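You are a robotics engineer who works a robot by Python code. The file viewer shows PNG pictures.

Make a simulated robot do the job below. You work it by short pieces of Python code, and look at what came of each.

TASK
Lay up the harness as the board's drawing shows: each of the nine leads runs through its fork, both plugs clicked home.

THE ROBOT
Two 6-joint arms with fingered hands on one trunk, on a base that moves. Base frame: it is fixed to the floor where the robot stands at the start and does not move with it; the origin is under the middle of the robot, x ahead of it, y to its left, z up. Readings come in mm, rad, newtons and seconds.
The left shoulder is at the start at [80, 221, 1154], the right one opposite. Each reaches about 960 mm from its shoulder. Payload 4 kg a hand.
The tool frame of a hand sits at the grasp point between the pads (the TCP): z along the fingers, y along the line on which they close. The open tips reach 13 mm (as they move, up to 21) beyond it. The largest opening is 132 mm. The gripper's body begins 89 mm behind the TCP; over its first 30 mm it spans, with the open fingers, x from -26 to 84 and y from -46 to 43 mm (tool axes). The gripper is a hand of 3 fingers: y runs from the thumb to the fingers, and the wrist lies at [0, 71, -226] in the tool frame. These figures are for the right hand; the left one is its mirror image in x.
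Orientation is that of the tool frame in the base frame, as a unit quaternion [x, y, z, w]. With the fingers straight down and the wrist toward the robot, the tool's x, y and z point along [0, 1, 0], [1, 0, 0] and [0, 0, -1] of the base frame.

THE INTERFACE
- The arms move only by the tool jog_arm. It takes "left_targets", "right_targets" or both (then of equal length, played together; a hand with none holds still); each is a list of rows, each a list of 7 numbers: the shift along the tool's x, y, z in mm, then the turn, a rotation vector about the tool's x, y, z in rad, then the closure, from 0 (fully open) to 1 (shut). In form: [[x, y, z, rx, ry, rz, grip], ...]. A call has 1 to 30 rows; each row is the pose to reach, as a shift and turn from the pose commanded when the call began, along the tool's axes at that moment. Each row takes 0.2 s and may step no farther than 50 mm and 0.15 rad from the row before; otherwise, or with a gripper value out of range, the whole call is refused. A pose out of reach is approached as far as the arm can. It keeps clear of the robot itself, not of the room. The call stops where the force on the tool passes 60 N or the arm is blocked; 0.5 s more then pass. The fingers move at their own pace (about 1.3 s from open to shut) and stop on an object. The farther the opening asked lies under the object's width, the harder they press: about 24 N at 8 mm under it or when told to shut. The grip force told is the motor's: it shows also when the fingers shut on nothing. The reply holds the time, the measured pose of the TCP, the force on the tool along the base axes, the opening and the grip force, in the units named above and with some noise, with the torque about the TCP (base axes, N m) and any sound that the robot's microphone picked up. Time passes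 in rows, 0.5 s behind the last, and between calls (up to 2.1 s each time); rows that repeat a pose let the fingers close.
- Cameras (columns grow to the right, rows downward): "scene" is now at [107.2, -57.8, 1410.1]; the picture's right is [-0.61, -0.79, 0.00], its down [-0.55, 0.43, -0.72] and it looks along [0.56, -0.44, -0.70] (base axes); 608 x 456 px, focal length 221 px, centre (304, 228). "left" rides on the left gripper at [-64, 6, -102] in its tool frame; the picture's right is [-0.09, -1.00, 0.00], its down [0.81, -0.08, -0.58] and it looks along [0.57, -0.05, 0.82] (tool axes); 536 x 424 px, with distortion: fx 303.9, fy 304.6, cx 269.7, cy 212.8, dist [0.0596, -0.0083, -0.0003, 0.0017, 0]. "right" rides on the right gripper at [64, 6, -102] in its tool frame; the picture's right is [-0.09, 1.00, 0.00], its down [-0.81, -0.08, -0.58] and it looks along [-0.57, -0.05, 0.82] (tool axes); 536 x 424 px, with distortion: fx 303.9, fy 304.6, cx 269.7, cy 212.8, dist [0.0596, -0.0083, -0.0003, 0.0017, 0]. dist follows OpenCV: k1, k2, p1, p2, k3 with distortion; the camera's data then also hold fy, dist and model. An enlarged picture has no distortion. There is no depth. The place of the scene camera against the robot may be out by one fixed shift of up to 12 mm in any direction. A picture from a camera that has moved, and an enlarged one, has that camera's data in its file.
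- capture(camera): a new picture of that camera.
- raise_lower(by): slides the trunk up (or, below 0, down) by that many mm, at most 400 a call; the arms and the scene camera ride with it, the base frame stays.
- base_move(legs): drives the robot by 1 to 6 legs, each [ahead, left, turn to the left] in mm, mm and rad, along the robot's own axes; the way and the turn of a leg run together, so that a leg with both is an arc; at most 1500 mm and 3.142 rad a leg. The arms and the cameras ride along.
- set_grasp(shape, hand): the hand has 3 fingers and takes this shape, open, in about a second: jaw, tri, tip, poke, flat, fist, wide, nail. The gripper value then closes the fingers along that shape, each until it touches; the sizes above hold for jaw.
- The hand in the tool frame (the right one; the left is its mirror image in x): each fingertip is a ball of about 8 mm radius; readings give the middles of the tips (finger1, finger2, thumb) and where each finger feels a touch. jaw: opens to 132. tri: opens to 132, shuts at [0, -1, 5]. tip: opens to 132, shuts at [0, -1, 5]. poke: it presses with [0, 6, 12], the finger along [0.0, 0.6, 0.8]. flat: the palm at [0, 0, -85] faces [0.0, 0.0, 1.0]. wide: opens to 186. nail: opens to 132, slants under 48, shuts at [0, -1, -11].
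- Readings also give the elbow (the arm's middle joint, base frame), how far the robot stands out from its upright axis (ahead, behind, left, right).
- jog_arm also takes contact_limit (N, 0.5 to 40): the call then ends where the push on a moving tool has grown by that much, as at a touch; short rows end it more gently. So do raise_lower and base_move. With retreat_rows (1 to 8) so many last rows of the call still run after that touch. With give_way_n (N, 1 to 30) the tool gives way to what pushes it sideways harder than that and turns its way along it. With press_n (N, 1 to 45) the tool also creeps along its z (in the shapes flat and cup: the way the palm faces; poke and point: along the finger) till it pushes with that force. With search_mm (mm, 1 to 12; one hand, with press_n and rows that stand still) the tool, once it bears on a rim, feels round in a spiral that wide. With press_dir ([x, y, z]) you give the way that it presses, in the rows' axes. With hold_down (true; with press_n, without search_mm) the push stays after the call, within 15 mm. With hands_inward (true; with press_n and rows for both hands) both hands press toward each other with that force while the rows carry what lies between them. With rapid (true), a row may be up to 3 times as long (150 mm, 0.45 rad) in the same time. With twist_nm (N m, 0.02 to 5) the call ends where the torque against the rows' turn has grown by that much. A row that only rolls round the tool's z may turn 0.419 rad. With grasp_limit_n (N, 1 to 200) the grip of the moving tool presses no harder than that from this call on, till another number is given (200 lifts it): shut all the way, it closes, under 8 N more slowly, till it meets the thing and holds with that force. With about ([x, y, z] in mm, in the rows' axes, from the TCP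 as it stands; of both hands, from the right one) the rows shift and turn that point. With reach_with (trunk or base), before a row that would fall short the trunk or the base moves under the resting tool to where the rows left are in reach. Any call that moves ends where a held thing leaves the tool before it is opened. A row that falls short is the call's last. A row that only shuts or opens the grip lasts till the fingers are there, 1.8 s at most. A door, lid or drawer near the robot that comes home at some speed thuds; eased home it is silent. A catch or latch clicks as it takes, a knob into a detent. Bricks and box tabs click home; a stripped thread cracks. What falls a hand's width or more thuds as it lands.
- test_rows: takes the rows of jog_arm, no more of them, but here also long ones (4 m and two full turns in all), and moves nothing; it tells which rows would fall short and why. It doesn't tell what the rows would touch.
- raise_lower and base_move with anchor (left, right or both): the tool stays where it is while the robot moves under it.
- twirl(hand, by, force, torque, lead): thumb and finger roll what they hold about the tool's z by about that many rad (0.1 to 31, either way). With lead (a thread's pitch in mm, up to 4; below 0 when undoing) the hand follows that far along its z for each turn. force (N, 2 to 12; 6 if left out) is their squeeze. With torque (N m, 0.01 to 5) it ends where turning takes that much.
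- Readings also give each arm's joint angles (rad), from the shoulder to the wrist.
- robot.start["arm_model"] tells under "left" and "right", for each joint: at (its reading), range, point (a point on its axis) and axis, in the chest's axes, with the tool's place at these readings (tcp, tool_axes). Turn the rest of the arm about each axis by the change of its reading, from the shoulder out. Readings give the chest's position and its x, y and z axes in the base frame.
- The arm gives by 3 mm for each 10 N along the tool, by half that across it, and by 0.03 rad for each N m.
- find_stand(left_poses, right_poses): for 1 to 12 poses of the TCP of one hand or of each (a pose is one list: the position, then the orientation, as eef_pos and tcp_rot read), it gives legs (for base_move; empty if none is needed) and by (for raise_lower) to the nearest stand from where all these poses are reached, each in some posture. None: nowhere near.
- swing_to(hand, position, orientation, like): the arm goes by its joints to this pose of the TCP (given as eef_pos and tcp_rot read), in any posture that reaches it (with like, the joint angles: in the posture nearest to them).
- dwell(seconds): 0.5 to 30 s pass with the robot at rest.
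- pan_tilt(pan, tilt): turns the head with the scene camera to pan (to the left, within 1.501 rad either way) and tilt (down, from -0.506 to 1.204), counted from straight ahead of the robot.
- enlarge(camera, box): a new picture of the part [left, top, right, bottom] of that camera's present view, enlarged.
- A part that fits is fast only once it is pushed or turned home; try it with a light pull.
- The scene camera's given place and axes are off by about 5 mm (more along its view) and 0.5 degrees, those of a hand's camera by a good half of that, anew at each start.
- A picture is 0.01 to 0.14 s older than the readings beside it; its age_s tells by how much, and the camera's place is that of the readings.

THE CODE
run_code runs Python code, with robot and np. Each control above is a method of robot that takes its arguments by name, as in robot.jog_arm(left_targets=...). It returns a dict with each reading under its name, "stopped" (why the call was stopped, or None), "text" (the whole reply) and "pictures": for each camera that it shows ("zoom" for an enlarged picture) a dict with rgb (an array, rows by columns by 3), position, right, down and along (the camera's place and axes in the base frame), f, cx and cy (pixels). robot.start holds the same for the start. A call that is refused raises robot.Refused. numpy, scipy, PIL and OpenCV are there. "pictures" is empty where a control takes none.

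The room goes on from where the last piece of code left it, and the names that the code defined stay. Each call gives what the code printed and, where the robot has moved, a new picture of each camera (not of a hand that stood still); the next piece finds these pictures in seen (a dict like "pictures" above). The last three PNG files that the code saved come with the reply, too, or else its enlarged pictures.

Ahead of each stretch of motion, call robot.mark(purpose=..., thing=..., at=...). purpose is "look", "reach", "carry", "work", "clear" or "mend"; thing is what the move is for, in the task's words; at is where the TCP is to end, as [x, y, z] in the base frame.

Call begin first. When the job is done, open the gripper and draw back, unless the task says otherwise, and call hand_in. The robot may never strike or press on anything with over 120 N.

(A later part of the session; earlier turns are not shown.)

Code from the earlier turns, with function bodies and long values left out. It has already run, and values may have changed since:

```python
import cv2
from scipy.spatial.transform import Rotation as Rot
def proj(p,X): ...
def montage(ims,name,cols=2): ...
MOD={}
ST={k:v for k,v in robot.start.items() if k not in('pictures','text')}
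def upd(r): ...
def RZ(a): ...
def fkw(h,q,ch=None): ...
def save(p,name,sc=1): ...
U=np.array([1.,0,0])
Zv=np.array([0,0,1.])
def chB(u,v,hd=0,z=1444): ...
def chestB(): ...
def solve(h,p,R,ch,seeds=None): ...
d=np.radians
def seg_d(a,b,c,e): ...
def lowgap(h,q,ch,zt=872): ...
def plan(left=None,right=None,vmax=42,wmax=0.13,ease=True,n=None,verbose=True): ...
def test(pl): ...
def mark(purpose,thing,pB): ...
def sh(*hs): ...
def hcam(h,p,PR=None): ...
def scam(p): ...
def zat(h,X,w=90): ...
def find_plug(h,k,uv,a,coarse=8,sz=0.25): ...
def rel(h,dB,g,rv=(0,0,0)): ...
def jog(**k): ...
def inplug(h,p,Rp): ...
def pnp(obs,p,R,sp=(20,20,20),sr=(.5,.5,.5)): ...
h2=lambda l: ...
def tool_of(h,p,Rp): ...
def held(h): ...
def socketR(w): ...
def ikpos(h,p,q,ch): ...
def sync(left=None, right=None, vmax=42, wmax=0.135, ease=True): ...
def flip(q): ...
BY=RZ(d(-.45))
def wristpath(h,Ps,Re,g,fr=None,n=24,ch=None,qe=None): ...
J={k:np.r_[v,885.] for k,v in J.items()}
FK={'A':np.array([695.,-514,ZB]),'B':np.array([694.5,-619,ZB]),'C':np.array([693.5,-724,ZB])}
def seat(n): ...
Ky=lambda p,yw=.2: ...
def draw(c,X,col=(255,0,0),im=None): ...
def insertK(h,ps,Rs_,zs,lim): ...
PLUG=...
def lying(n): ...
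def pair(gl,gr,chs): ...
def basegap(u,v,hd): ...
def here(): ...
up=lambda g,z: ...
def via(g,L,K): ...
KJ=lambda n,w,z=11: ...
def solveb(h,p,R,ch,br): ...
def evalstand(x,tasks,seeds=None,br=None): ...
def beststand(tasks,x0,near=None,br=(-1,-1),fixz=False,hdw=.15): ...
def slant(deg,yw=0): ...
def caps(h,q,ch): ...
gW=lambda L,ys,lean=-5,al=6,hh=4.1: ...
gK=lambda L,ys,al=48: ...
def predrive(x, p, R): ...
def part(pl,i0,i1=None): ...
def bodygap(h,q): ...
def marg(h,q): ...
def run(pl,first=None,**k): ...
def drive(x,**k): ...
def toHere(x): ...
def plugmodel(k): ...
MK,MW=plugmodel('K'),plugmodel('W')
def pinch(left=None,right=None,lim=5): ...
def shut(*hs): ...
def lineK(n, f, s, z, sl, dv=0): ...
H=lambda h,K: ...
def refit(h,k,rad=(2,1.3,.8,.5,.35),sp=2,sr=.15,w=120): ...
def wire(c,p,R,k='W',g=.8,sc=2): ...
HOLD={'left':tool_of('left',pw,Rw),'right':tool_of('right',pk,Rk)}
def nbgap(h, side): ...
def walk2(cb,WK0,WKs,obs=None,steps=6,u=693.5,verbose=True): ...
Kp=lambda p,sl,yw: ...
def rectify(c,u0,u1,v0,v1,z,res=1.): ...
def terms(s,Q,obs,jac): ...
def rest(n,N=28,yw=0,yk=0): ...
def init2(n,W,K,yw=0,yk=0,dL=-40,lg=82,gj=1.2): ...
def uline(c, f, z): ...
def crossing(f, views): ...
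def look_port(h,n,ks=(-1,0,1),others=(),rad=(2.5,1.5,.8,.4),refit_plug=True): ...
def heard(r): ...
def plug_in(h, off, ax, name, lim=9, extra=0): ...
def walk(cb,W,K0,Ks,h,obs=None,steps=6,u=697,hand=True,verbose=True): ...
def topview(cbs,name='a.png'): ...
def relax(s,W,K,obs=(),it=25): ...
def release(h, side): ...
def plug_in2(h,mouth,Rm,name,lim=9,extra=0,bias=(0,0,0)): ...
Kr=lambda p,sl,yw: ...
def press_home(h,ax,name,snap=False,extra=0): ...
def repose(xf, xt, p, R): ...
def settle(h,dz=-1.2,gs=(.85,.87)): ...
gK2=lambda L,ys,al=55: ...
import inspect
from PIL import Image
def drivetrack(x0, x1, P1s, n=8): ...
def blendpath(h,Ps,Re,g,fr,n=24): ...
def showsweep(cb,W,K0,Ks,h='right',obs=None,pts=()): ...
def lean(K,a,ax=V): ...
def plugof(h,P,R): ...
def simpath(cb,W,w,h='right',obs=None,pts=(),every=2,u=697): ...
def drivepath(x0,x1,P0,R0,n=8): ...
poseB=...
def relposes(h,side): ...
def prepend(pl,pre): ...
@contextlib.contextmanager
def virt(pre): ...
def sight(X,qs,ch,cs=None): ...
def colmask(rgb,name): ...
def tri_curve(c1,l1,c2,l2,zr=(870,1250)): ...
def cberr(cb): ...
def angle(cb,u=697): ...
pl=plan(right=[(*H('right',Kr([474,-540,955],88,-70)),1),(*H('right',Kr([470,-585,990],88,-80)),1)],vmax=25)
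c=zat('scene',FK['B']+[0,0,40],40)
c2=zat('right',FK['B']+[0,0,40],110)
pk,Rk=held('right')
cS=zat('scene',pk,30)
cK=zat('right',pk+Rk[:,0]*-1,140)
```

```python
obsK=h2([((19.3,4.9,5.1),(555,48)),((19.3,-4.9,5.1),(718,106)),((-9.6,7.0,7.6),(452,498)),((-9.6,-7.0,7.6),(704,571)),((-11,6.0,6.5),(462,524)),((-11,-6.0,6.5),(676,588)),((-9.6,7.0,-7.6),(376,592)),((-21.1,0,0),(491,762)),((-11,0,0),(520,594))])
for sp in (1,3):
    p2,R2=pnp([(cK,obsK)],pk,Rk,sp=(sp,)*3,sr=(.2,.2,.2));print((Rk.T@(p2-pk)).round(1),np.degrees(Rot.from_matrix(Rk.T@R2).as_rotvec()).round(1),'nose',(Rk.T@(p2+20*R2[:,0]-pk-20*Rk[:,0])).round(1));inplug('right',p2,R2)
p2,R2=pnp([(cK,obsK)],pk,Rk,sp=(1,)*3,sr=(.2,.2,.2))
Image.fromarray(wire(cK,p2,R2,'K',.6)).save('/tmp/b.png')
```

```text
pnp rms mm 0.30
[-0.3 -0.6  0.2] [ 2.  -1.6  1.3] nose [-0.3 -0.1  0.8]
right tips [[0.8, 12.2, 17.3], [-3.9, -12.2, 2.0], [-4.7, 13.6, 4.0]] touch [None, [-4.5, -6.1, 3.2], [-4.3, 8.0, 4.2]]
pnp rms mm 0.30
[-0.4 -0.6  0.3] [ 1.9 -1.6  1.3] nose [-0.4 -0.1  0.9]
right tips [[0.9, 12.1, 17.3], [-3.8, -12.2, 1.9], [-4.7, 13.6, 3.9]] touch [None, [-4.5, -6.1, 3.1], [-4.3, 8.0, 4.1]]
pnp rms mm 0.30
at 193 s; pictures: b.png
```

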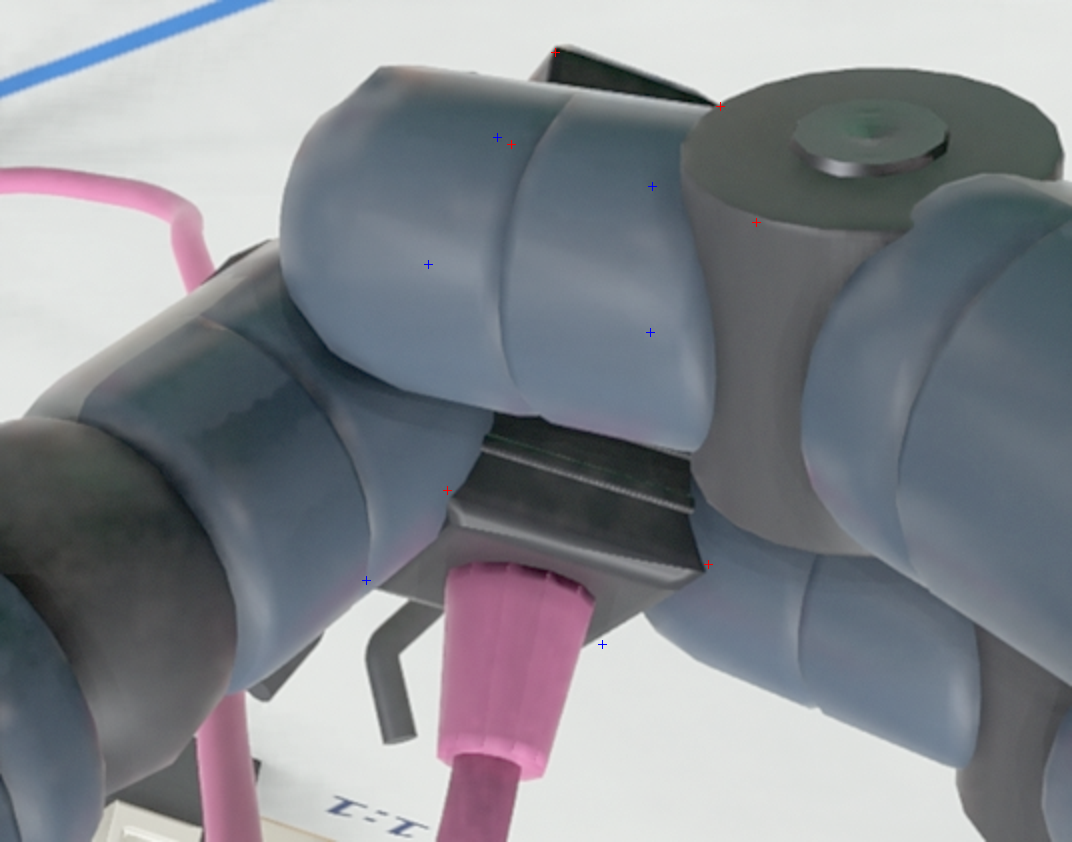

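```python
HOLD['right']=tool_of('right',p2,R2);J6=np.array([520.5,-698.5,J[6][2]]);RJ=BY@socketR(-U)
Kh=(J6+[0,0,36],RJ)
pl=plan(right=[(*H('right',Kr([478,-640,1015],90,-82)),1),(*H('right',Kr([498,-700,995],90,-86)),1),(*H('right',(J6+[-3,-4,70],RJ)),1),(*H('right',Kh),1)],vmax=32)
print(pl['right'][0].round(0))
mark('carry','pink lead, black plug to J6',pl['right'][0][-1]);r=run(pl);sh('right')
cJ=zat('right',J6+[0,0,5],130)
def sockmarks(c,p,R,im,sc=2):
    for a_ in(1,-1):
        for b_ in(1,-1):
            for w in(10.5,6.9):
                u,v=(proj(c,p+R@np.array([0,a_*w,b_*w]))+.25)*sc;cv2.drawMarker(im,(int(u),int(v)),(0,255,0),cv2.MARKER_CROSS,9,1)
    return im
Image.fromarray(sockmarks(cJ,J6,RJ,wire(cJ,*held('right'),'K',.6))).save('/tmp/a.png')
```

```text
right rows 9 ikerr 0.000 marg 0.10 dq 0.09 low 98 qend [-0.86 -0.21  1.93 -1.06 -1.66 -1.04]
armgap 87
[[ 463. -603. 1004.]
 [ 467. -627. 1017.]
 [ 472. -654. 1020.]
 [ 478. -680. 1015.]
 [ 486. -704. 1004.]
 [ 501. -708.  982.]
 [ 509. -708.  956.]
 [ 511. -706.  936.]
 [ 512. -704.  926.]]
[]
t 194.8 right [ 511.1 -705.8  926.3] F [-0.4 -0.7  0.6] w 5.8 gf 23.7 tips [[12.3, -1.4, -0.1], [-11.8, 14.0, 5.4], [0.2, -8.8, 2.8]] [('right_touch', [None, [-8.9, 9.0, 3.8], [-2.0, -3.7, 3.1]])]
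at 195 s; pictures: scene, right, a.png
```

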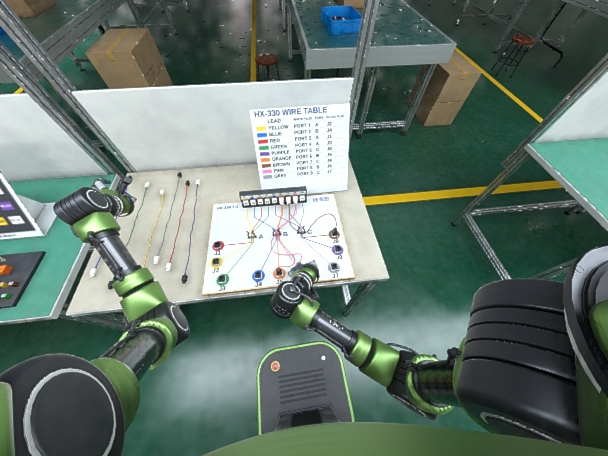

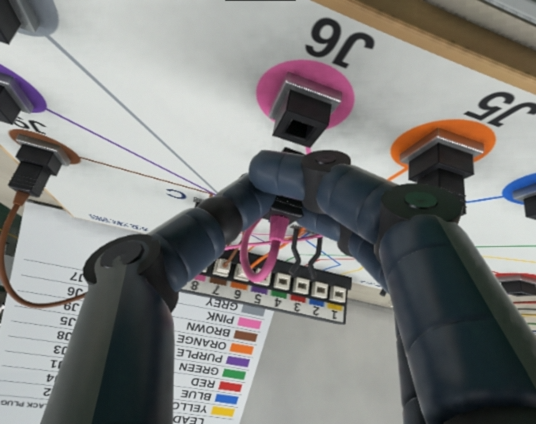

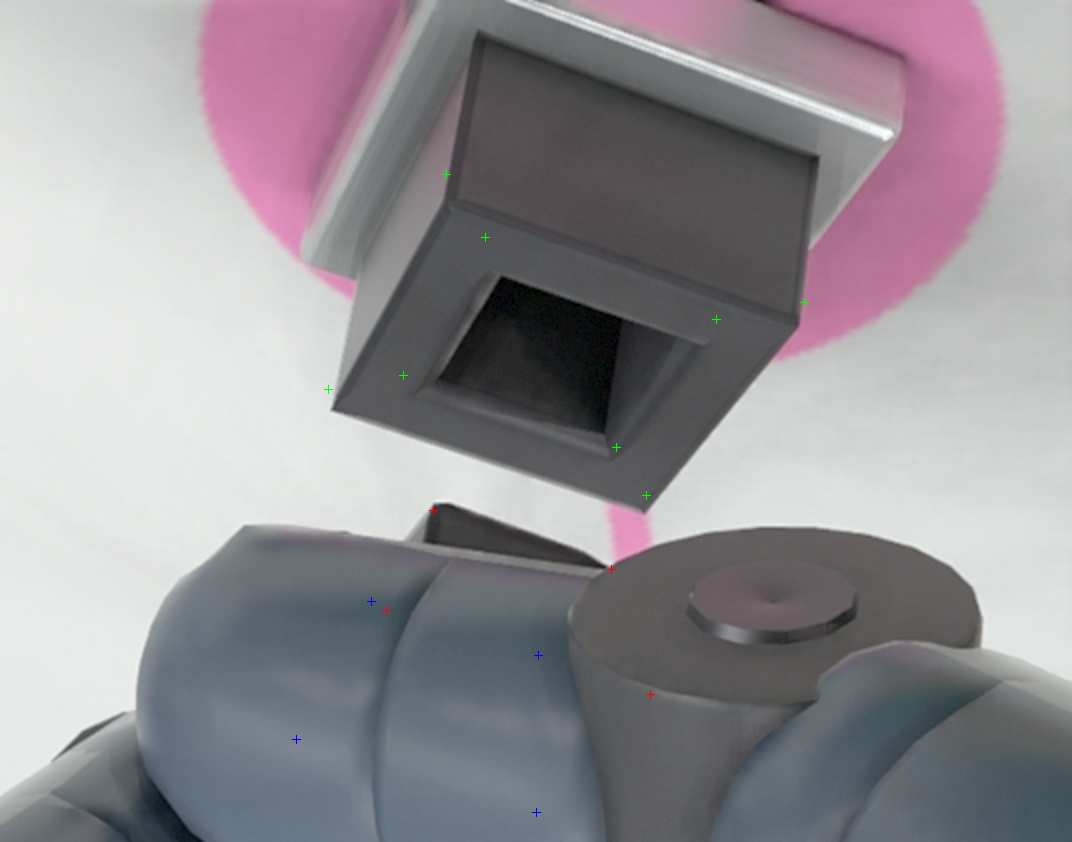

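```python
pj,Rj=pnp([(cJ,h2([((0,10.5,10.5),(452,203)),((0,-10.5,10.5),(798,323)),((0,-10.5,-10.5),(645,513)),((0,10.5,-10.5),(332,409)),((0,6.9,-6.9),(411,394)),((0,-6.9,-6.9),(611,461)),((0,-6.9,6.9),(707,344))]))],J6,RJ,sp=(5,5,.4),sr=(.02,.005,.005))
print(pj.round(1),np.degrees(Rot.from_matrix(RJ.T@Rj).as_rotvec()).round(1))
pj2,_=pnp([(cJ,h2([((0,10.5,10.5),(452,203)),((0,-10.5,10.5),(798,323)),((0,-10.5,-10.5),(645,513)),((0,10.5,-10.5),(332,409))]))],J6,RJ,sp=(5,5,5),sr=(.02,.005,.005));print(pj2.round(1))
print(held('right')[0]+20.1*held('right')[1][:,0])
```

```text
pnp rms mm 0.19
[ 523.  -697.6  884.5] [ 0.1 -0.1  0. ]
pnp rms mm 0.09
[ 523.5 -697.4  884.1]
[ 520.005 -700.18   901.065]
at 195 s; pictures: none, as the robot has not moved
```

```python
ok=plug_in2('right',pj,RJ,'pink lead, black plug into J6');print(ok)
```

```text
gap 16.6 side [-3.  -2.6  0. ]
["stopped in row 8 (right hand): the force on the tool changed by as much as was asked; the commanded pose now lies on the row's line, as far along as the tool got"]
t 197.0 right [ 513.7 -701.9  907.3] F [-1.5 -1.1  1.5] w 5.9 gf 23.8 tips [[12.3, -1.4, -0.1], [-11.8, 14.0, 5.4], [0.2, -8.8, 2.8]] [('right_touch', [None, [-9.4, 8.7, 3.8], [-1.8, -4.4, 2.3]])]
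depth 2.5 side [-0.6  1.2  0. ]
NOT IN
False
at 197 s; pictures: scene, right
```

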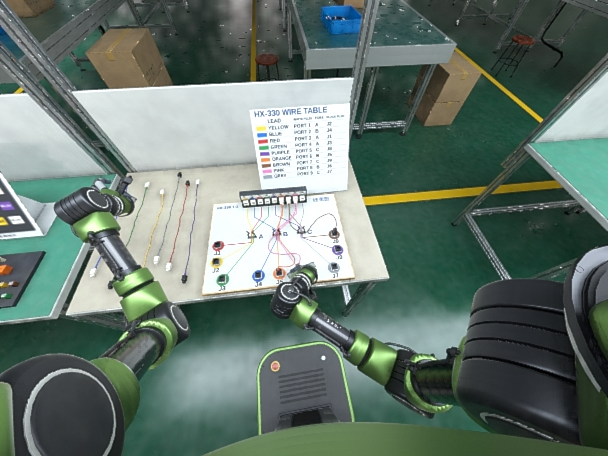

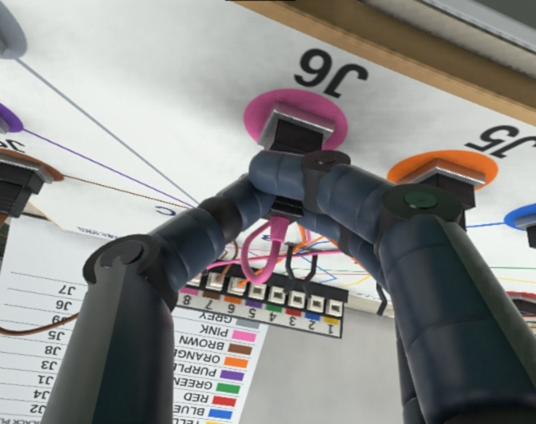

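```python
cJ2=zat('right',pj+[0,0,12],150)
Image.fromarray(sockmarks(cJ2,pj,RJ,wire(cJ2,*held('right'),'K',.5))).save('/tmp/a.png')
print(ST['right_contact_force'],[ (k,ST[k]) for k in ST if 'torque' in k])
cS=zat('scene',pj+[0,0,12],26);Image.fromarray(sockmarks(cS,pj+[-3,2,0],RJ,wire(cS,held('right')[0]+[-3,2,0],held('right')[1],'K',.6))).save('/tmp/b.png')
```

```text
[-1.8, -0.6, 1.5] [('left_ft_torque', [0.02, 0.02, -0.01]), ('right_ft_torque', [-0.04, 0.04, 0.0])]
at 197 s; pictures: a.png, b.png
```

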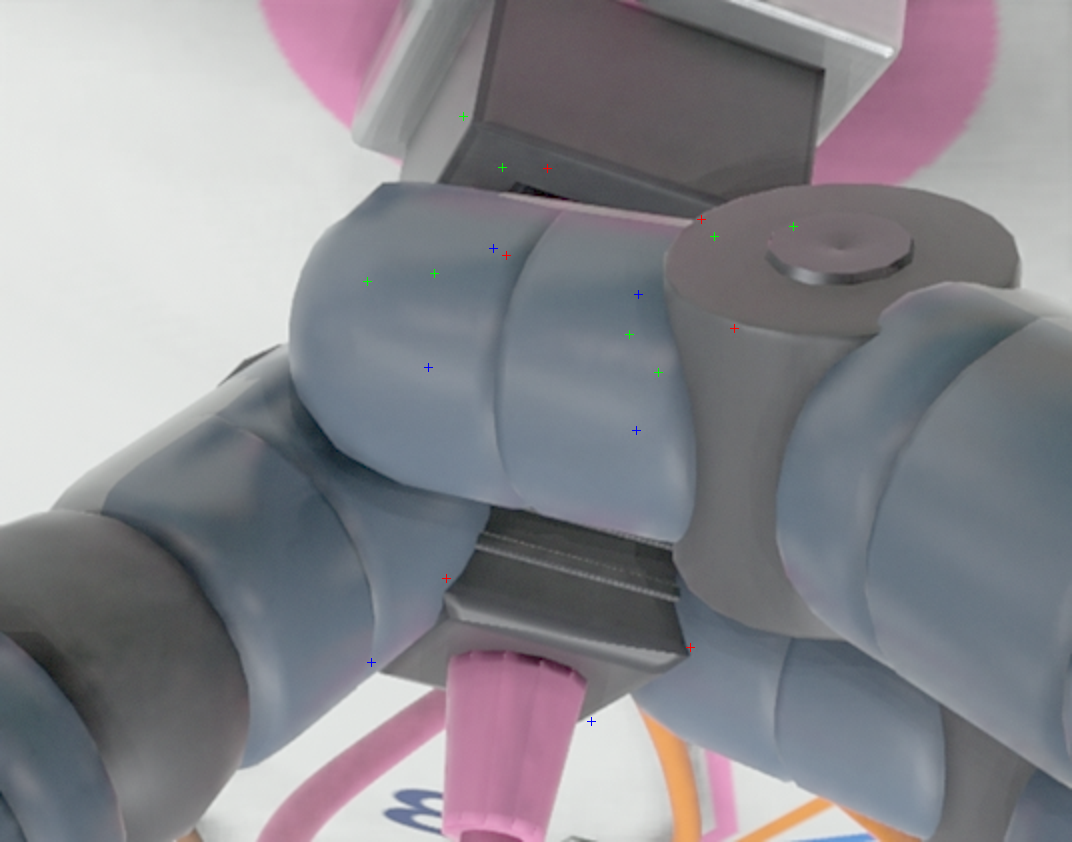

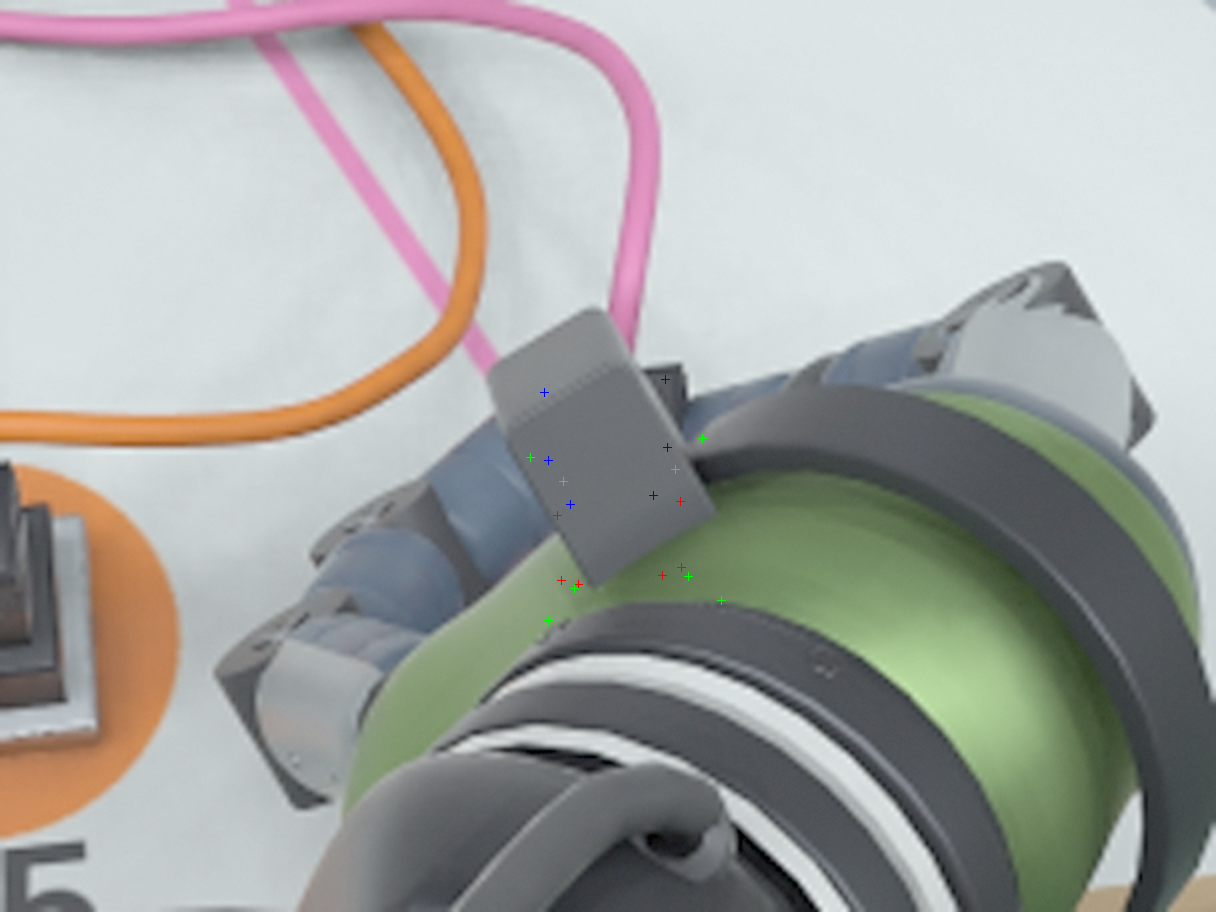

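```python
mark('work','pink lead, black plug into J6',poseB('right')[0]-[0,0,7])
ok=press_home('right',-Zv,'pink lead, black plug into J6',False,2);print(ok)
p,R=held('right');print('depth',(pj-p-20.1*R[:,0]).round(1))
```

```text
['heard: snap']
t 198.4 right [ 511.5 -701.4  902.5] F [-3.5 -4.9 17.2] w 6.2 gf 24.0 tips [[12.3, -1.4, -0.1], [-12.2, 12.6, 4.1], [0.2, -8.8, 2.8]] [('right_touch', [None, [-10.1, 9.0, 4.3], [-2.4, -3.9, 3.3]])]
went 4.8
[]
t 199.7 right [ 511.6 -701.4  903.2] F [-1.3 -2.4 -1.4] w 5.5 gf 23.9 tips [[12.3, -1.4, -0.1], [-12.6, 15.2, 6.7], [0.0, -8.4, 2.1]] [('right_touch', [None, [-9.6, 10.7, 4.8], [-1.3, -3.0, 3.0]])]
pull 1.4 N, moved -0.7
True
depth [ 2.7 -1.9  6.6]
at 200 s; pictures: scene, right
```

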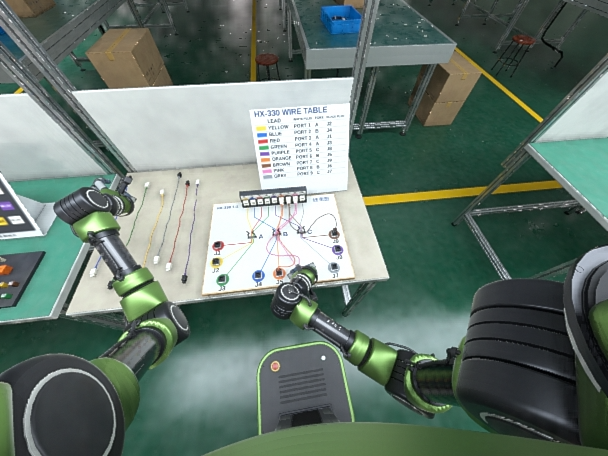

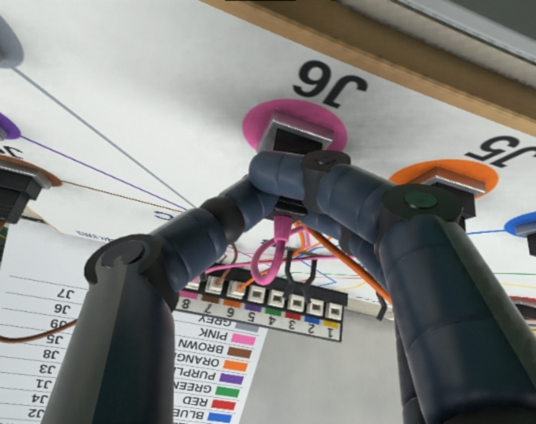

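```python
P2=poseB('right')[0];mark('work','pink lead, black plug, light pull',P2+[0,0,1])
jog(right_targets=[rel('right',[0,0,x],1) for x in(2,3.2,3.2)]);sh('right');print(poseB('right')[0]-P2)
```

```text
[]
t 200.4 right [ 514.  -701.6  905.8] F [  0.2  -2.2 -11.1] w 5.0 gf 24.2 tips [[12.3, -1.4, -0.1], [-11.7, 17.0, 6.1], [0.0, -8.4, 2.1]] [('right_touch', [None, [-8.8, 11.1, 6.4], [-1.2, -2.4, 3.1]])]
[ 2.368 -0.21   2.6  ]
at 200 s; pictures: scene
```

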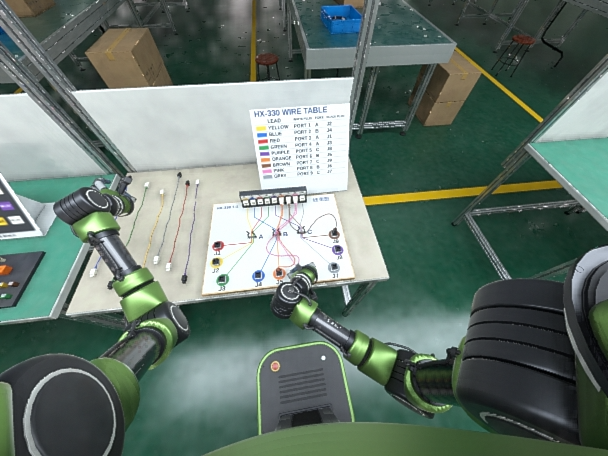

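```python
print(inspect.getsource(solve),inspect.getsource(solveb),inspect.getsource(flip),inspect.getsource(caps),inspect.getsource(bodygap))
print(MOD['left']['lo'],MOD['left']['hi'],MOD['right']['lo'],MOD['right']['hi'])
LW,LK=lying('greyW'),lying('greyK');print(PLUG['greyW'],PLUG['greyK'])
gr=gW(LW,1);gl=gK(LK,-1)
for br in((-1,-1),(-1,1)):
    x1=beststand([dict(left=gl,right=gr),dict(left=up(gl,70),right=up(gr,70))],(400,-230,-.1,1500),near=(330,-300,0,1460),br=br)
```

```text
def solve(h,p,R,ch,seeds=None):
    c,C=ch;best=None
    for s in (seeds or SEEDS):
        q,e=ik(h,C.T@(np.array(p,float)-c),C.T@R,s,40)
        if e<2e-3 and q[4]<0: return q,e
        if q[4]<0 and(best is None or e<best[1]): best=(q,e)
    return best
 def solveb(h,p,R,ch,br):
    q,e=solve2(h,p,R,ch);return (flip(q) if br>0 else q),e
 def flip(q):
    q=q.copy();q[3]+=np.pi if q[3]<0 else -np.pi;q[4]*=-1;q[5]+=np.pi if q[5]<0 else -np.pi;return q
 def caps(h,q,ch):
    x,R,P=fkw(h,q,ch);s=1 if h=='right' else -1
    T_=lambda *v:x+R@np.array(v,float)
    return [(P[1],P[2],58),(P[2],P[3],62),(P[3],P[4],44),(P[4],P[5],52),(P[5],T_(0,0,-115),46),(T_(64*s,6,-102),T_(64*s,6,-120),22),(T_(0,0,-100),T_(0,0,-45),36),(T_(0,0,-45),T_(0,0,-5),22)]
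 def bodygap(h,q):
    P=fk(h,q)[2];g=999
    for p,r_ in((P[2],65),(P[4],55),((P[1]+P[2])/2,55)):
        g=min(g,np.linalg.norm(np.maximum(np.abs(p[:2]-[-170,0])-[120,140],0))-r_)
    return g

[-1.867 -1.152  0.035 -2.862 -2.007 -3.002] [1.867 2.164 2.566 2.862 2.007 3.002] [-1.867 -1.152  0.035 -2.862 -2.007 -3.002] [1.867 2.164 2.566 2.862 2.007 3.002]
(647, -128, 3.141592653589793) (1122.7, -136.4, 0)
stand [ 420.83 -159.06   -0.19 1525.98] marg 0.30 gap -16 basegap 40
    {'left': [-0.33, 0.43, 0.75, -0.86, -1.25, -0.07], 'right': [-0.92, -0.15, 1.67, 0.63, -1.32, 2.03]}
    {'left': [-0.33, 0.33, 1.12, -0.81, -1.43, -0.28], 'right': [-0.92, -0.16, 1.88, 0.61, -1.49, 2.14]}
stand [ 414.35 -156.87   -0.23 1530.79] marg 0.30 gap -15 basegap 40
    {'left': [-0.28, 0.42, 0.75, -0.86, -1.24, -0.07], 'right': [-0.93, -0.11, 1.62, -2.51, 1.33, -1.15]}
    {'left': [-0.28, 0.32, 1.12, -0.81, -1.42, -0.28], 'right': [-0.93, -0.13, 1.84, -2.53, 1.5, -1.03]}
at 200 s; pictures: none, as the robot has not moved
```

```python
def gapinfo(qL,qR,ch):
    D=np.array([[seg_d(a,b,c,e)-r1-r2 for c,e,r2 in caps('right',qR,ch)] for a,b,r1 in caps('left',qL,ch)]);i,j=np.unravel_index(D.argmin(),D.shape);return round(D.min()),int(i),int(j)
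for x in [(420,-159,-.19,1526),(420,-159,-.19,1570),(400,-120,-.35,1540),(380,-100,-.5,1520),(430,-250,0,1540),(440,-330,.2,1540),(380,-200,0,1460)]:
    c_=chB(*x);qL,eL=solveb('left',*gl,c_,-1);qR,eR=solveb('right',*gr,c_,-1)
    print(x,gapinfo(qL,qR,c_),'low %.0f %.0f'%(lowgap('left',qL,c_,850),lowgap('right',qR,c_,850)),'bg %.0f'%basegap(*x[:3]),qL.round(2),round(eL,3),qR.round(2),round(eR,3))
c_=chB(420,-159,-.19,1526);print(fkw('left',solveb('left',*gl,c_,-1)[0],c_)[2].round(),fkw('right',solveb('right',*gr,c_,-1)[0],c_)[2].round())
```

```text
(420, -159, -0.19, 1526) (8, 1, 3) low 22 84 bg 40 [-0.33  0.43  0.75 -0.86 -1.25 -0.08] 0.0 [-0.92 -0.15  1.66  0.63 -1.32  2.02] 0.0
(420, -159, -0.19, 1570) (66, 1, 3) low 27 84 bg 40 [-0.32  0.72  0.06 -1.01 -1.    0.28] 0.019 [-0.92 -0.12  1.5   0.65 -1.22  1.94] 0.0
(400, -120, -0.35, 1540) (23, 1, 3) low 22 84 bg 10 [-0.21  0.47  0.64 -0.87 -1.23  0.01] 0.0 [-0.89 -0.07  1.55  0.65 -1.4   1.84] 0.0
(380, -100, -0.5, 1520) (13, 1, 3) low 22 84 bg -1 [-0.06  0.39  0.84 -0.84 -1.31 -0.09] 0.0 [-0.91  0.02  1.51  0.65 -1.52  1.77] 0.0
(430, -250, 0, 1540) (-13, 1, 3) low 22 84 bg 57 [-0.36  0.46  0.67 -0.91 -1.1  -0.12] 0.0 [-1.   -0.07  1.54  0.57 -1.13  2.24] 0.0
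(440, -330, 0.2, 1540) (-17, 1, 3) low 22 84 bg 19 [-0.4   0.55  0.51 -0.96 -0.95 -0.15] 0.0 [-1.01  0.01  1.45  0.5  -1.02  2.43] 0.0
(380, -200, 0, 1460) (-24, 1, 3) low 22 84 bg 72 [-0.41  0.58  0.71 -0.85 -1.24 -0.23] 0.0 [-0.8  -0.11  1.82  0.59 -1.44  2.19] 0.0
[[ 537.   44. 1630.]
 [ 537.   44. 1526.]
 [ 705.  -51. 1202.]
 [ 781.  -94. 1126.]
 [ 968. -200. 1039.]
 [ 997. -158.  990.]] [[ 454. -390. 1630.]
 [ 454. -390. 1526.]
 [ 442. -402. 1150.]
 [ 522. -330. 1106.]
 [ 696. -176. 1094.]
 [ 680. -137. 1038.]]
at 200 s; pictures: none, as the robot has not moved
```

```python
gl=gK(LK,-1,45)
x1=beststand([dict(left=gl,right=gr),dict(left=up(gl,14),right=up(gr,14))],(420,-160,-.19,1545),near=(400,-200,-.1,1540),br=(-1,-1))
S9=seat(9);gW9=via(gr,LW,S9)
Kl9=Kp([470,-680,1040],60,0);gKl=via(gl,LK,Kl9);gJ7=via(gl,LK,KJ(7,-U))
for z in (1460,1545):
    x2=beststand([dict(left=gKl,right=gW9),dict(left=via(gl,LK,Kp([470,-680,960],70,0))),dict(left=gJ7)],(130,-780,0,z),near=(130,-700,0,z),br=(-1,-1),fixz=True)
```

```text
stand [ 419.36 -158.49   -0.2  1526.  ] marg 0.30 gap 8 basegap 40
    {'left': [-0.31, 0.45, 0.75, -0.82, -1.28, -0.13], 'right': [-0.92, -0.14, 1.66, 0.63, -1.32, 2.02]}
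    {'left': [-0.31, 0.42, 0.84, -0.81, -1.32, -0.18], 'right': [-0.92, -0.15, 1.71, 0.62, -1.36, 2.04]}
stand [ 129.3  -691.43   -0.02 1460.  ] marg 0.06 gap 50 basegap 171
    {'left': [-0.69, -0.31, 2.5, 0.18, -1.38, 2.62], 'right': [-0.37, 0.85, 0.52, -0.66, -1.39, -1.27]}
    {'left': [-0.81, -0.5, 2.32, -0.0, -0.88, 2.64]}
    {'left': [-1.17, -0.16, 1.72, -0.88, -0.6, -2.94]}
stand [ 150.05 -691.46    0.21 1545.  ] marg 0.30 gap 57 basegap 152
    {'left': [-0.88, -0.32, 2.24, 0.22, -1.13, 2.52], 'right': [-0.15, 0.58, 0.75, -0.66, -1.37, -1.24]}
    {'left': [-0.98, -0.42, 2.02, 0.08, -0.67, 2.53]}
    {'left': [-1.33, -0.04, 1.34, -1.24, -0.41, -2.55]}
at 200 s; pictures: none, as the robot has not moved
```

```python
for x in [(420,-158,-.2,1535),(420,-158,-.2,1545),(422,-160,-.25,1552),(424,-165,-.3,1560)]:
    c_=chB(*x);qL,eL=solveb('left',*gl,c_,-1);qR,eR=solveb('right',*gr,c_,-1)
    print(x,gapinfo(qL,qR,c_),'bg %.0f'%basegap(*x[:3]),qL.round(2),round(eL,3),qR.round(2),round(eR,3))
tk=[dict(left=gKl,right=gW9),dict(left=via(gl,LK,Kp([470,-680,960],70,0))),dict(left=gJ7)]
for x0 in [(100,-850,.2,1450),(130,-850,.4,1500)]:
    x2=beststand(tk,x0,near=(130,-750,0,1500),br=(-1,-1))
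```

```text
(420, -158, -0.2, 1535) (19, 1, 3) bg 39 [-0.31  0.47  0.69 -0.83 -1.25 -0.1 ] 0.0 [-0.92 -0.14  1.63  0.63 -1.3   2.  ] 0.0
(420, -158, -0.2, 1545) (25, 1, 3) bg 39 [-0.31  0.5   0.6  -0.85 -1.21 -0.06] 0.0 [-0.92 -0.13  1.59  0.64 -1.28  1.98] 0.0
(422, -160, -0.25, 1552) (23, 1, 3) bg 30 [-0.25  0.45  0.67 -0.84 -1.22 -0.07] 0.0 [-0.96 -0.1   1.54  0.64 -1.27  1.96] 0.0
(424, -165, -0.3, 1560) (21, 1, 3) bg 21 [-0.19  0.39  0.73 -0.84 -1.21 -0.08] 0.0 [-1.01 -0.07  1.48  0.65 -1.25  1.94] 0.0
stand [  79.95 -760.46    0.38 1449.64] marg 0.30 gap 51 basegap 166
    {'left': [-0.66, -0.02, 2.26, 0.47, -1.54, 2.31], 'right': [-0.02, 0.71, 0.81, -0.65, -1.55, -1.32]}
    {'left': [-0.7, -0.23, 2.15, 0.46, -1.11, 2.09]}
    {'left': [-1.13, -0.07, 1.66, -0.12, -0.4, 2.49]}
stand [  85.96 -762.91    0.42 1449.26] marg 0.30 gap 50 basegap 161
    {'left': [-0.69, -0.01, 2.26, 0.48, -1.55, 2.3], 'right': [0.02, 0.65, 0.92, -0.65, -1.59, -1.34]}
    {'left': [-0.72, -0.22, 2.15, 0.47, -1.11, 2.08]}
    {'left': [-1.16, -0.07, 1.66, -0.09, -0.4, 2.45]}
at 200 s; pictures: none, as the robot has not moved
```

```python
for x0 in [(140,-790,.5,1545),(170,-780,.6,1545)]:
    x2=beststand(tk,x0,near=(130,-750,0.2,1545),br=(-1,-1),fixz=True)
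```

```text
stand [ 117.28 -884.67    0.78 1545.  ] marg 0.30 gap 105 basegap 93
    {'left': [-0.63, -0.01, 1.95, 0.72, -1.51, 1.83], 'right': [0.23, 0.53, 0.83, -0.64, -1.51, -1.1]}
    {'left': [-0.61, -0.14, 1.79, 0.83, -1.18, 1.49]}
    {'left': [-1.08, -0.08, 1.38, 1.23, -0.4, 1.0]}
stand [ 111.89 -886.42    0.76 1545.  ] marg 0.30 gap 108 basegap 95
    {'left': [-0.61, -0.01, 1.95, 0.72, -1.51, 1.83], 'right': [0.21, 0.58, 0.75, -0.64, -1.49, -1.08]}
    {'left': [-0.59, -0.13, 1.79, 0.83, -1.18, 1.49]}
    {'left': [-1.06, -0.08, 1.38, 1.23, -0.4, 1.0]}
at 200 s; pictures: none, as the robot has not moved
```

```python
xg2=np.array([82,-761,.4,1450.]);x1=np.array([420,-158,-.2,1545.]);ch=chestB();c1=chB(*x1);x0=here()
def relsock(h,dist=30):
    P,R=poseB(h);z=R[:,2];return [(P-[0,0,1.5],R,.86),(P-[0,0,1.5],R,.82),(P-z*8,R,.82),(P-z*dist,R,.82)]
qL1=solveb('left',*up(gl,150),c1,-1)[0];qR1=solveb('right',gr[0]+[15,-150,170],RZ(d(30))@gr[1],c1,-1)[0];print(qL1,qR1,gapinfo(qL1,qR1,c1))
PL,RL=fkw('left',qL1,ch)[:2];PR_,RR=fkw('right',qR1,ch)[:2];print(PL,PR_)
pre={'right':relsock('right')}
with virt(pre):
    p0=poseB('right')[0];l0=poseB('left')[0]
    wr=wristpath('right',[p0+[-45,-10,55],(p0+PR_)/2+[-20,-20,50],PR_],RR,.82,fr=[.05,.5,1],qe=qR1)
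    wl=wristpath('left',[l0+[0,-60,-10],(l0+PL)/2+[0,-20,0],PL],RL,.82,fr=[.15,.55,1],qe=qL1)
    pl=sync(wl,wr)
pl=prepend(pl,pre);print(np.c_[pl['left'][0],pl['right'][0]].round(0))
print(drivetrack(x0,x1,[up(gl,150)[0],gr[0]+[15,-150,170]]))
```

```text
[-0.308  0.328  1.332 -0.777 -1.601 -0.466] [-0.502 -0.2    2.169  0.691 -2.007  1.538] (45, 1, 5)
[ 761.337 -482.682  931.142] [ 394.051 -685.111  953.285]
left rows 26 ikerr 0.000 marg 0.41 dq 0.08 low 79 qend [-0.31  0.33  1.33 -0.78 -1.6  -0.47]
right rows 26 ikerr 0.000 marg 0.00 dq 0.18 low 136 qend [-0.5  -0.2   2.17  0.69 -2.01  1.54]
armgap 45 at 25
dist [678. 638. 624. 603. 578. 553. 530. 510. 491. 471. 452. 435. 422.]
[[ 770. -115. 1141.  514. -702.  904.]
 [ 770. -115. 1141.  514. -702.  904.]
 [ 770. -115. 1141.  510. -702.  912.]
 [ 770. -115. 1141.  497. -703.  931.]
 [ 770. -121. 1140.  486. -705.  947.]
 [ 770. -150. 1136.  464. -711.  977.]
 [ 770. -179. 1129.  451. -713.  986.]
 [ 770. -186. 1127.  448. -713.  987.]
 [ 770. -196. 1121.  446. -713.  988.]
 [ 769. -208. 1114.  443. -713.  989.]
 [ 769. -221. 1106.  441. -713.  989.]
 [ 768. -235. 1096.  439. -713.  990.]
 [ 768. -249. 1086.  437. -714.  991.]
 [ 767. -264. 1075.  434. -714.  991.]
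 [ 767. -279. 1064.  432. -714.  992.]
 [ 766. -294. 1053.  430. -714.  992.]
 [ 766. -309. 1042.  427. -714.  992.]
 [ 765. -324. 1033.  425. -714.  992.]
 [ 765. -337. 1024.  422. -713.  991.]
 [ 765. -350. 1016.  420. -712.  990.]
 [ 764. -364. 1007.  417. -711.  988.]
 [ 764. -378.  998.  414. -709.  985.]
 [ 764. -393.  988.  412. -706.  982.]
 [ 763. -407.  979.  409. -703.  978.]
 [ 763. -422.  970.  406. -700.  974.]
 [ 762. -437.  960.  403. -696.  969.]
 [ 762. -452.  951.  400. -693.  964.]
 [ 762. -467.  941.  397. -689.  959.]
 [ 761. -478.  934.  395. -686.  955.]
 [ 761. -483.  931.  394. -685.  953.]]
[[ 763. -482.  359. -722.  219.]
 [ 803. -434.  393. -662.  237.]
 [ 845. -388.  428. -604.  266.]
 [ 888. -342.  465. -546.  279.]
 [ 933. -297.  504. -490.  234.]
 [ 978. -254.  545. -435.  187.]
 [1025. -213.  586. -380.  138.]
 [1073. -172.  630. -327.   88.]
 [1122. -133.  675. -276.   36.]]
at 200 s; pictures: none, as the robot has not moved
```

```python
qL1=solveb('left',*up(gl,215),c1,-1)[0];qR1=np.array([-.55,-.2,2.15,.5,-1.7,1.2]);print(qL1,qR1,gapinfo(qL1,qR1,c1))
PL,RL=fkw('left',qL1,ch)[:2];PR_,RR=fkw('right',qR1,ch)[:2];print(PL,PR_,fkw('right',qR1,c1)[0])
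with virt(pre):
    p0=poseB('right')[0];l0=poseB('left')[0]
    wr=wristpath('right',[p0+[-35,-5,45],(p0+PR_)/2+[-20,-10,40],PR_],RR,.82,fr=[.08,.5,1],qe=qR1)
    wl=wristpath('left',[l0+(PL-l0)*.12,(l0+PL)/2,PL],RL,.82,fr=[.12,.5,1],qe=qL1)
    pl=sync(wl,wr)
pl=prepend(pl,pre);print(np.c_[pl['left'][0],pl['right'][0]].round(0)[::2]);test(pl)
```

```text
[-0.308  0.341  1.502 -0.79  -1.731 -0.596] [-0.55 -0.2   2.15  0.5  -1.7   1.2 ] (22, 1, 5)
[ 761.491 -482.647  996.147] [ 476.27  -644.858  960.474] [ 804.167 -228.179 1046.559]
left rows 23 ikerr 0.000 marg 0.28 dq 0.06 low 144 qend [-0.31  0.34  1.5  -0.79 -1.73 -0.6 ]
right rows 23 ikerr 0.000 marg 0.27 dq 0.17 low 133 qend [-0.55 -0.2   2.15  0.5  -1.7   1.2 ]
armgap 22 at 22
dist [681. 641. 619. 585. 545. 505. 472. 439. 407. 375. 345. 330.]
[[ 770. -115. 1141.  514. -702.  904.]
 [ 770. -115. 1141.  510. -702.  912.]
 [ 770. -117. 1140.  486. -705.  943.]
 [ 769. -163. 1122.  462. -707.  977.]
 [ 768. -184. 1114.  463. -705.  980.]
 [ 768. -215. 1102.  464. -700.  982.]
 [ 767. -251. 1087.  465. -693.  985.]
 [ 766. -289. 1072.  466. -686.  986.]
 [ 765. -321. 1060.  468. -679.  985.]
 [ 764. -354. 1047.  469. -673.  982.]
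 [ 764. -389. 1033.  471. -666.  978.]
 [ 763. -425. 1019.  473. -658.  972.]
 [ 762. -462. 1004.  475. -650.  965.]
 [ 761. -483.  996.  476. -645.  960.]]
every row is in reach
at 200 s; pictures: scene
```

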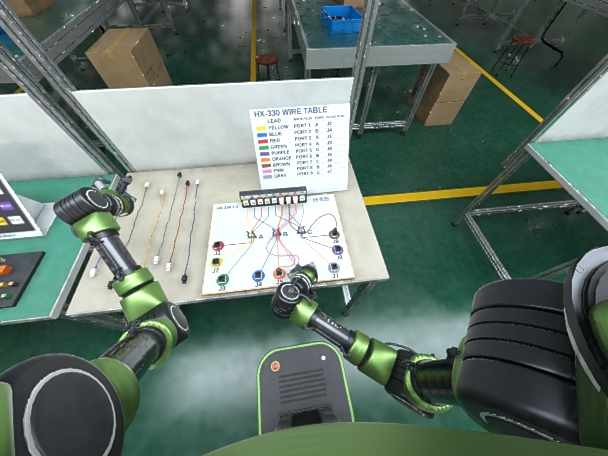

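```python
qR1=ikpos('right',[425,-700,1000],np.array([-.5,-.2,2.2,.5,-1.75,1.25]),ch);print(qR1,gapinfo(qL1,qR1,c1),marg('right',qR1))
PR_,RR=fkw('right',qR1,ch)[:2];print(fkw('right',qR1,c1)[0])
with virt(pre):
    p0=poseB('right')[0];l0=poseB('left')[0]
    wr=wristpath('right',[p0+[-35,-5,45],(p0+PR_)/2+[-15,-5,30],PR_],RR,.82,fr=[.08,.5,1],qe=qR1)
    wl=wristpath('left',[l0+(PL-l0)*.12,(l0+PL)/2,PL],RL,.82,fr=[.12,.5,1],qe=qL1)
    pl=sync(wl,wr)
pl=prepend(pl,pre);print(np.c_[pl['left'][0],pl['right'][0]].round(0)[::3]);test(pl)
print(drivetrack(x0,x1,[fkw('left',qL1,c1)[0],fkw('right',qR1,c1)[0]]))
```

```text
[-0.497 -0.386  2.413  0.5   -1.75   1.25 ] (69, 1, 5) 0.15239489336735312
[ 741.661 -270.312 1085.92 ]
left rows 24 ikerr 0.000 marg 0.28 dq 0.06 low 144 qend [-0.31  0.34  1.5  -0.79 -1.73 -0.6 ]
right rows 24 ikerr 0.000 marg 0.14 dq 0.16 low 130 qend [-0.5  -0.39  2.41  0.5  -1.75  1.25]
armgap 69 at 23
dist [680. 642. 625. 598. 568. 538. 512. 488. 465. 442. 421. 404.]
[[ 770. -115. 1141.  514. -702.  904.]
 [ 770. -115. 1141.  497. -703.  931.]
 [ 769. -163. 1122.  461. -708.  977.]
 [ 768. -196. 1109.  456. -707.  985.]
 [ 767. -245. 1090.  451. -707.  991.]
 [ 766. -298. 1069.  446. -706.  995.]
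 [ 765. -344. 1051.  441. -705.  997.]
 [ 764. -393. 1031.  435. -704.  999.]
 [ 762. -445. 1011.  429. -702. 1000.]
 [ 761. -483.  996.  425. -700. 1000.]]
every row is in reach
[[ 763. -482.  426. -700.  219.]
 [ 803. -434.  461. -642.  237.]
 [ 845. -388.  497. -585.  266.]
 [ 888. -342.  534. -530.  279.]
 [ 933. -298.  574. -475.  234.]
 [ 978. -254.  614. -422.  187.]
 [1025. -213.  657. -370.  138.]
 [1073. -172.  700. -319.   88.]
 [1122. -133.  745. -269.   36.]]
at 200 s; pictures: scene
```

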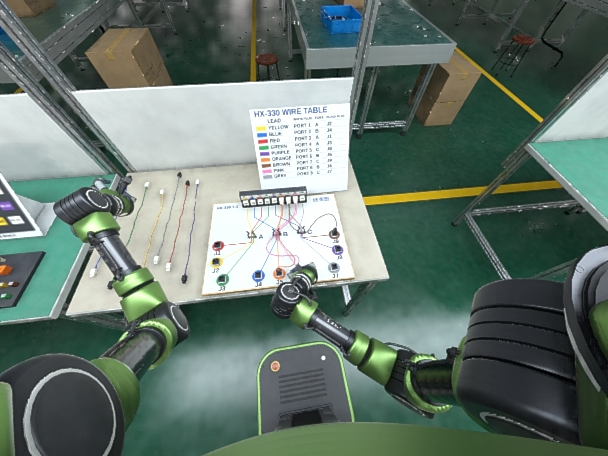

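```python
mark('clear','pink lead, black plug',pl['right'][0][-1])
r=run(pl);sh('left','right')
c=zat('scene',np.array([650,-660,900.]),120);save(c,'/tmp/a.png',1.6)
```

```text
[]
t 207.8 left [ 761.8 -483.9  996.4] F [-0.1 -0.1  0. ] w 24.0 gf 0.0 tips [[-11.2, 20.3, 4.9], [11.8, 19.6, 6.4], [-0.2, -21.0, 4.4]] []
t 207.8 right [ 422.7 -699.8 1002.6] F [-1.7  0.4 -0.7] w 24.3 gf 0.0 tips [[11.4, 19.5, 5.5], [-12.0, 19.4, 4.1], [0.2, -20.5, 3.8]] []
at 208 s; pictures: scene, right, left, a.png
```

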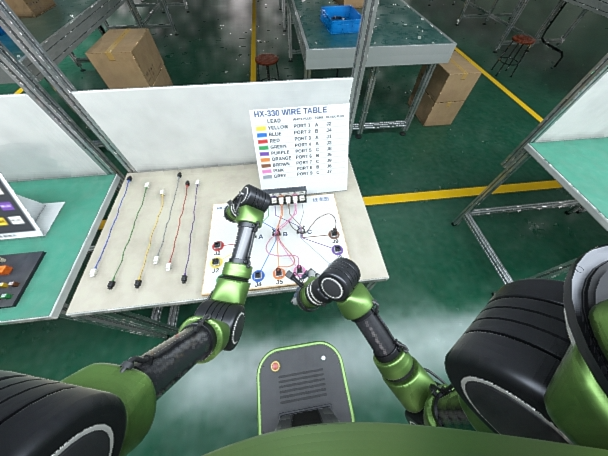

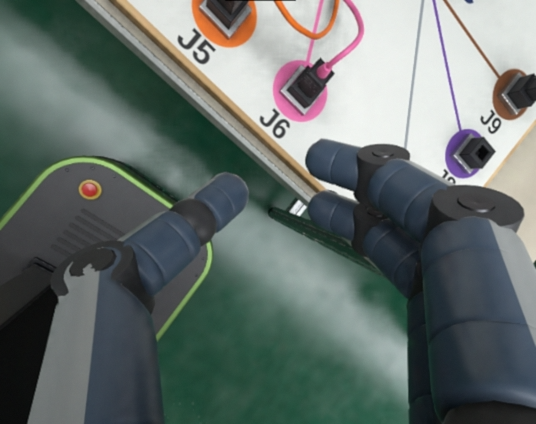

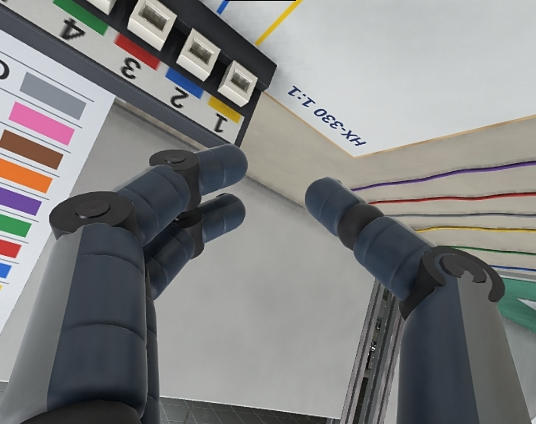

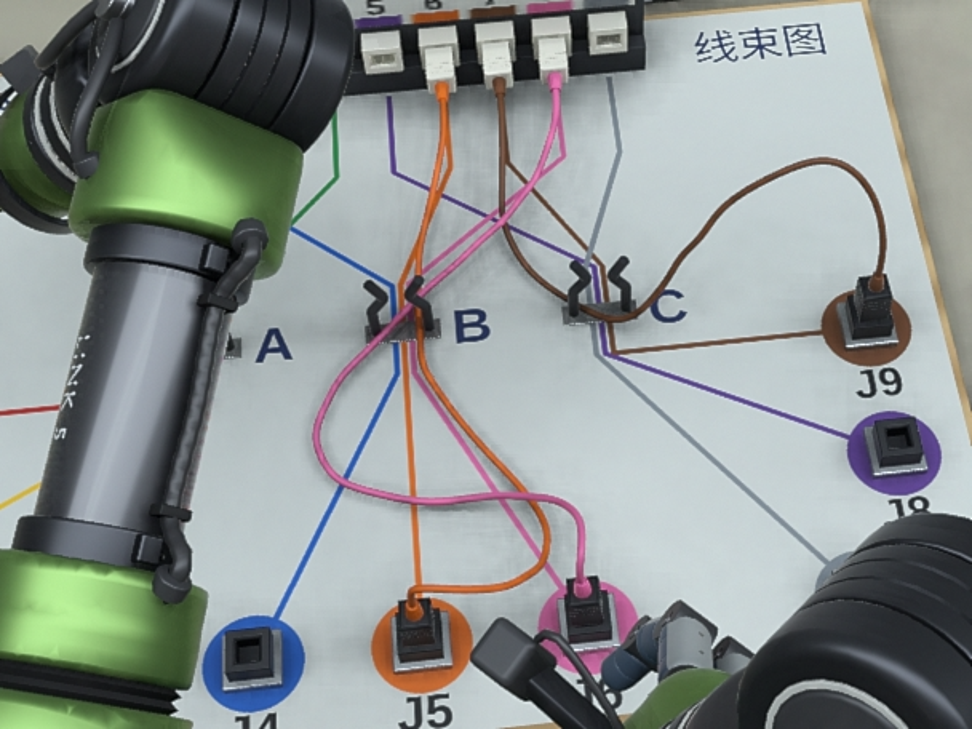

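```python
mark('reach','grey lead',gl[0]);drive(x1);upd(robot.raise_lower(by=float(x1[3]-here()[3])));print(here());sh('left','right')
pW,RW,imW=find_plug('right','W',PLUG['greyW'][:2],np.pi) if False else (None,None,None)
cs=scam(robot.capture(camera='scene')['pictures']['scene'])
for h,n in(('left','greyK'),('right','greyW')):
    c=dict(hcam(h,robot.capture(camera=h)['pictures'][h]));print(h,proj(c,lying(n)[0]))
```

```text
drive stopped in leg 1: the robot was blocked (the scanner: something stands in the base's way); the commanded pose is now the measured one [ 399.8  -181.87   -0.17 1461.1 ]
[ 398.671 -181.595   -0.173 1543.5  ]
t 217.2 left [1094.3 -140.5 1079.8] F [-0.6  0.   0. ] w 24.0 gf 0.0 tips [[-11.2, 20.3, 4.9], [11.8, 19.6, 6.4], [-0.2, -21.0, 4.4]] []
t 217.2 right [ 720.6 -283.5 1084.7] F [-0.6 -0.6 -1.4] w 24.3 gf 0.0 tips [[11.4, 19.5, 5.5], [-12.0, 19.4, 4.1], [0.2, -20.5, 3.8]] []
left [ 379.461 -118.956]
right [ 26.797 169.971]
at 217 s; pictures: scene, right, left
```

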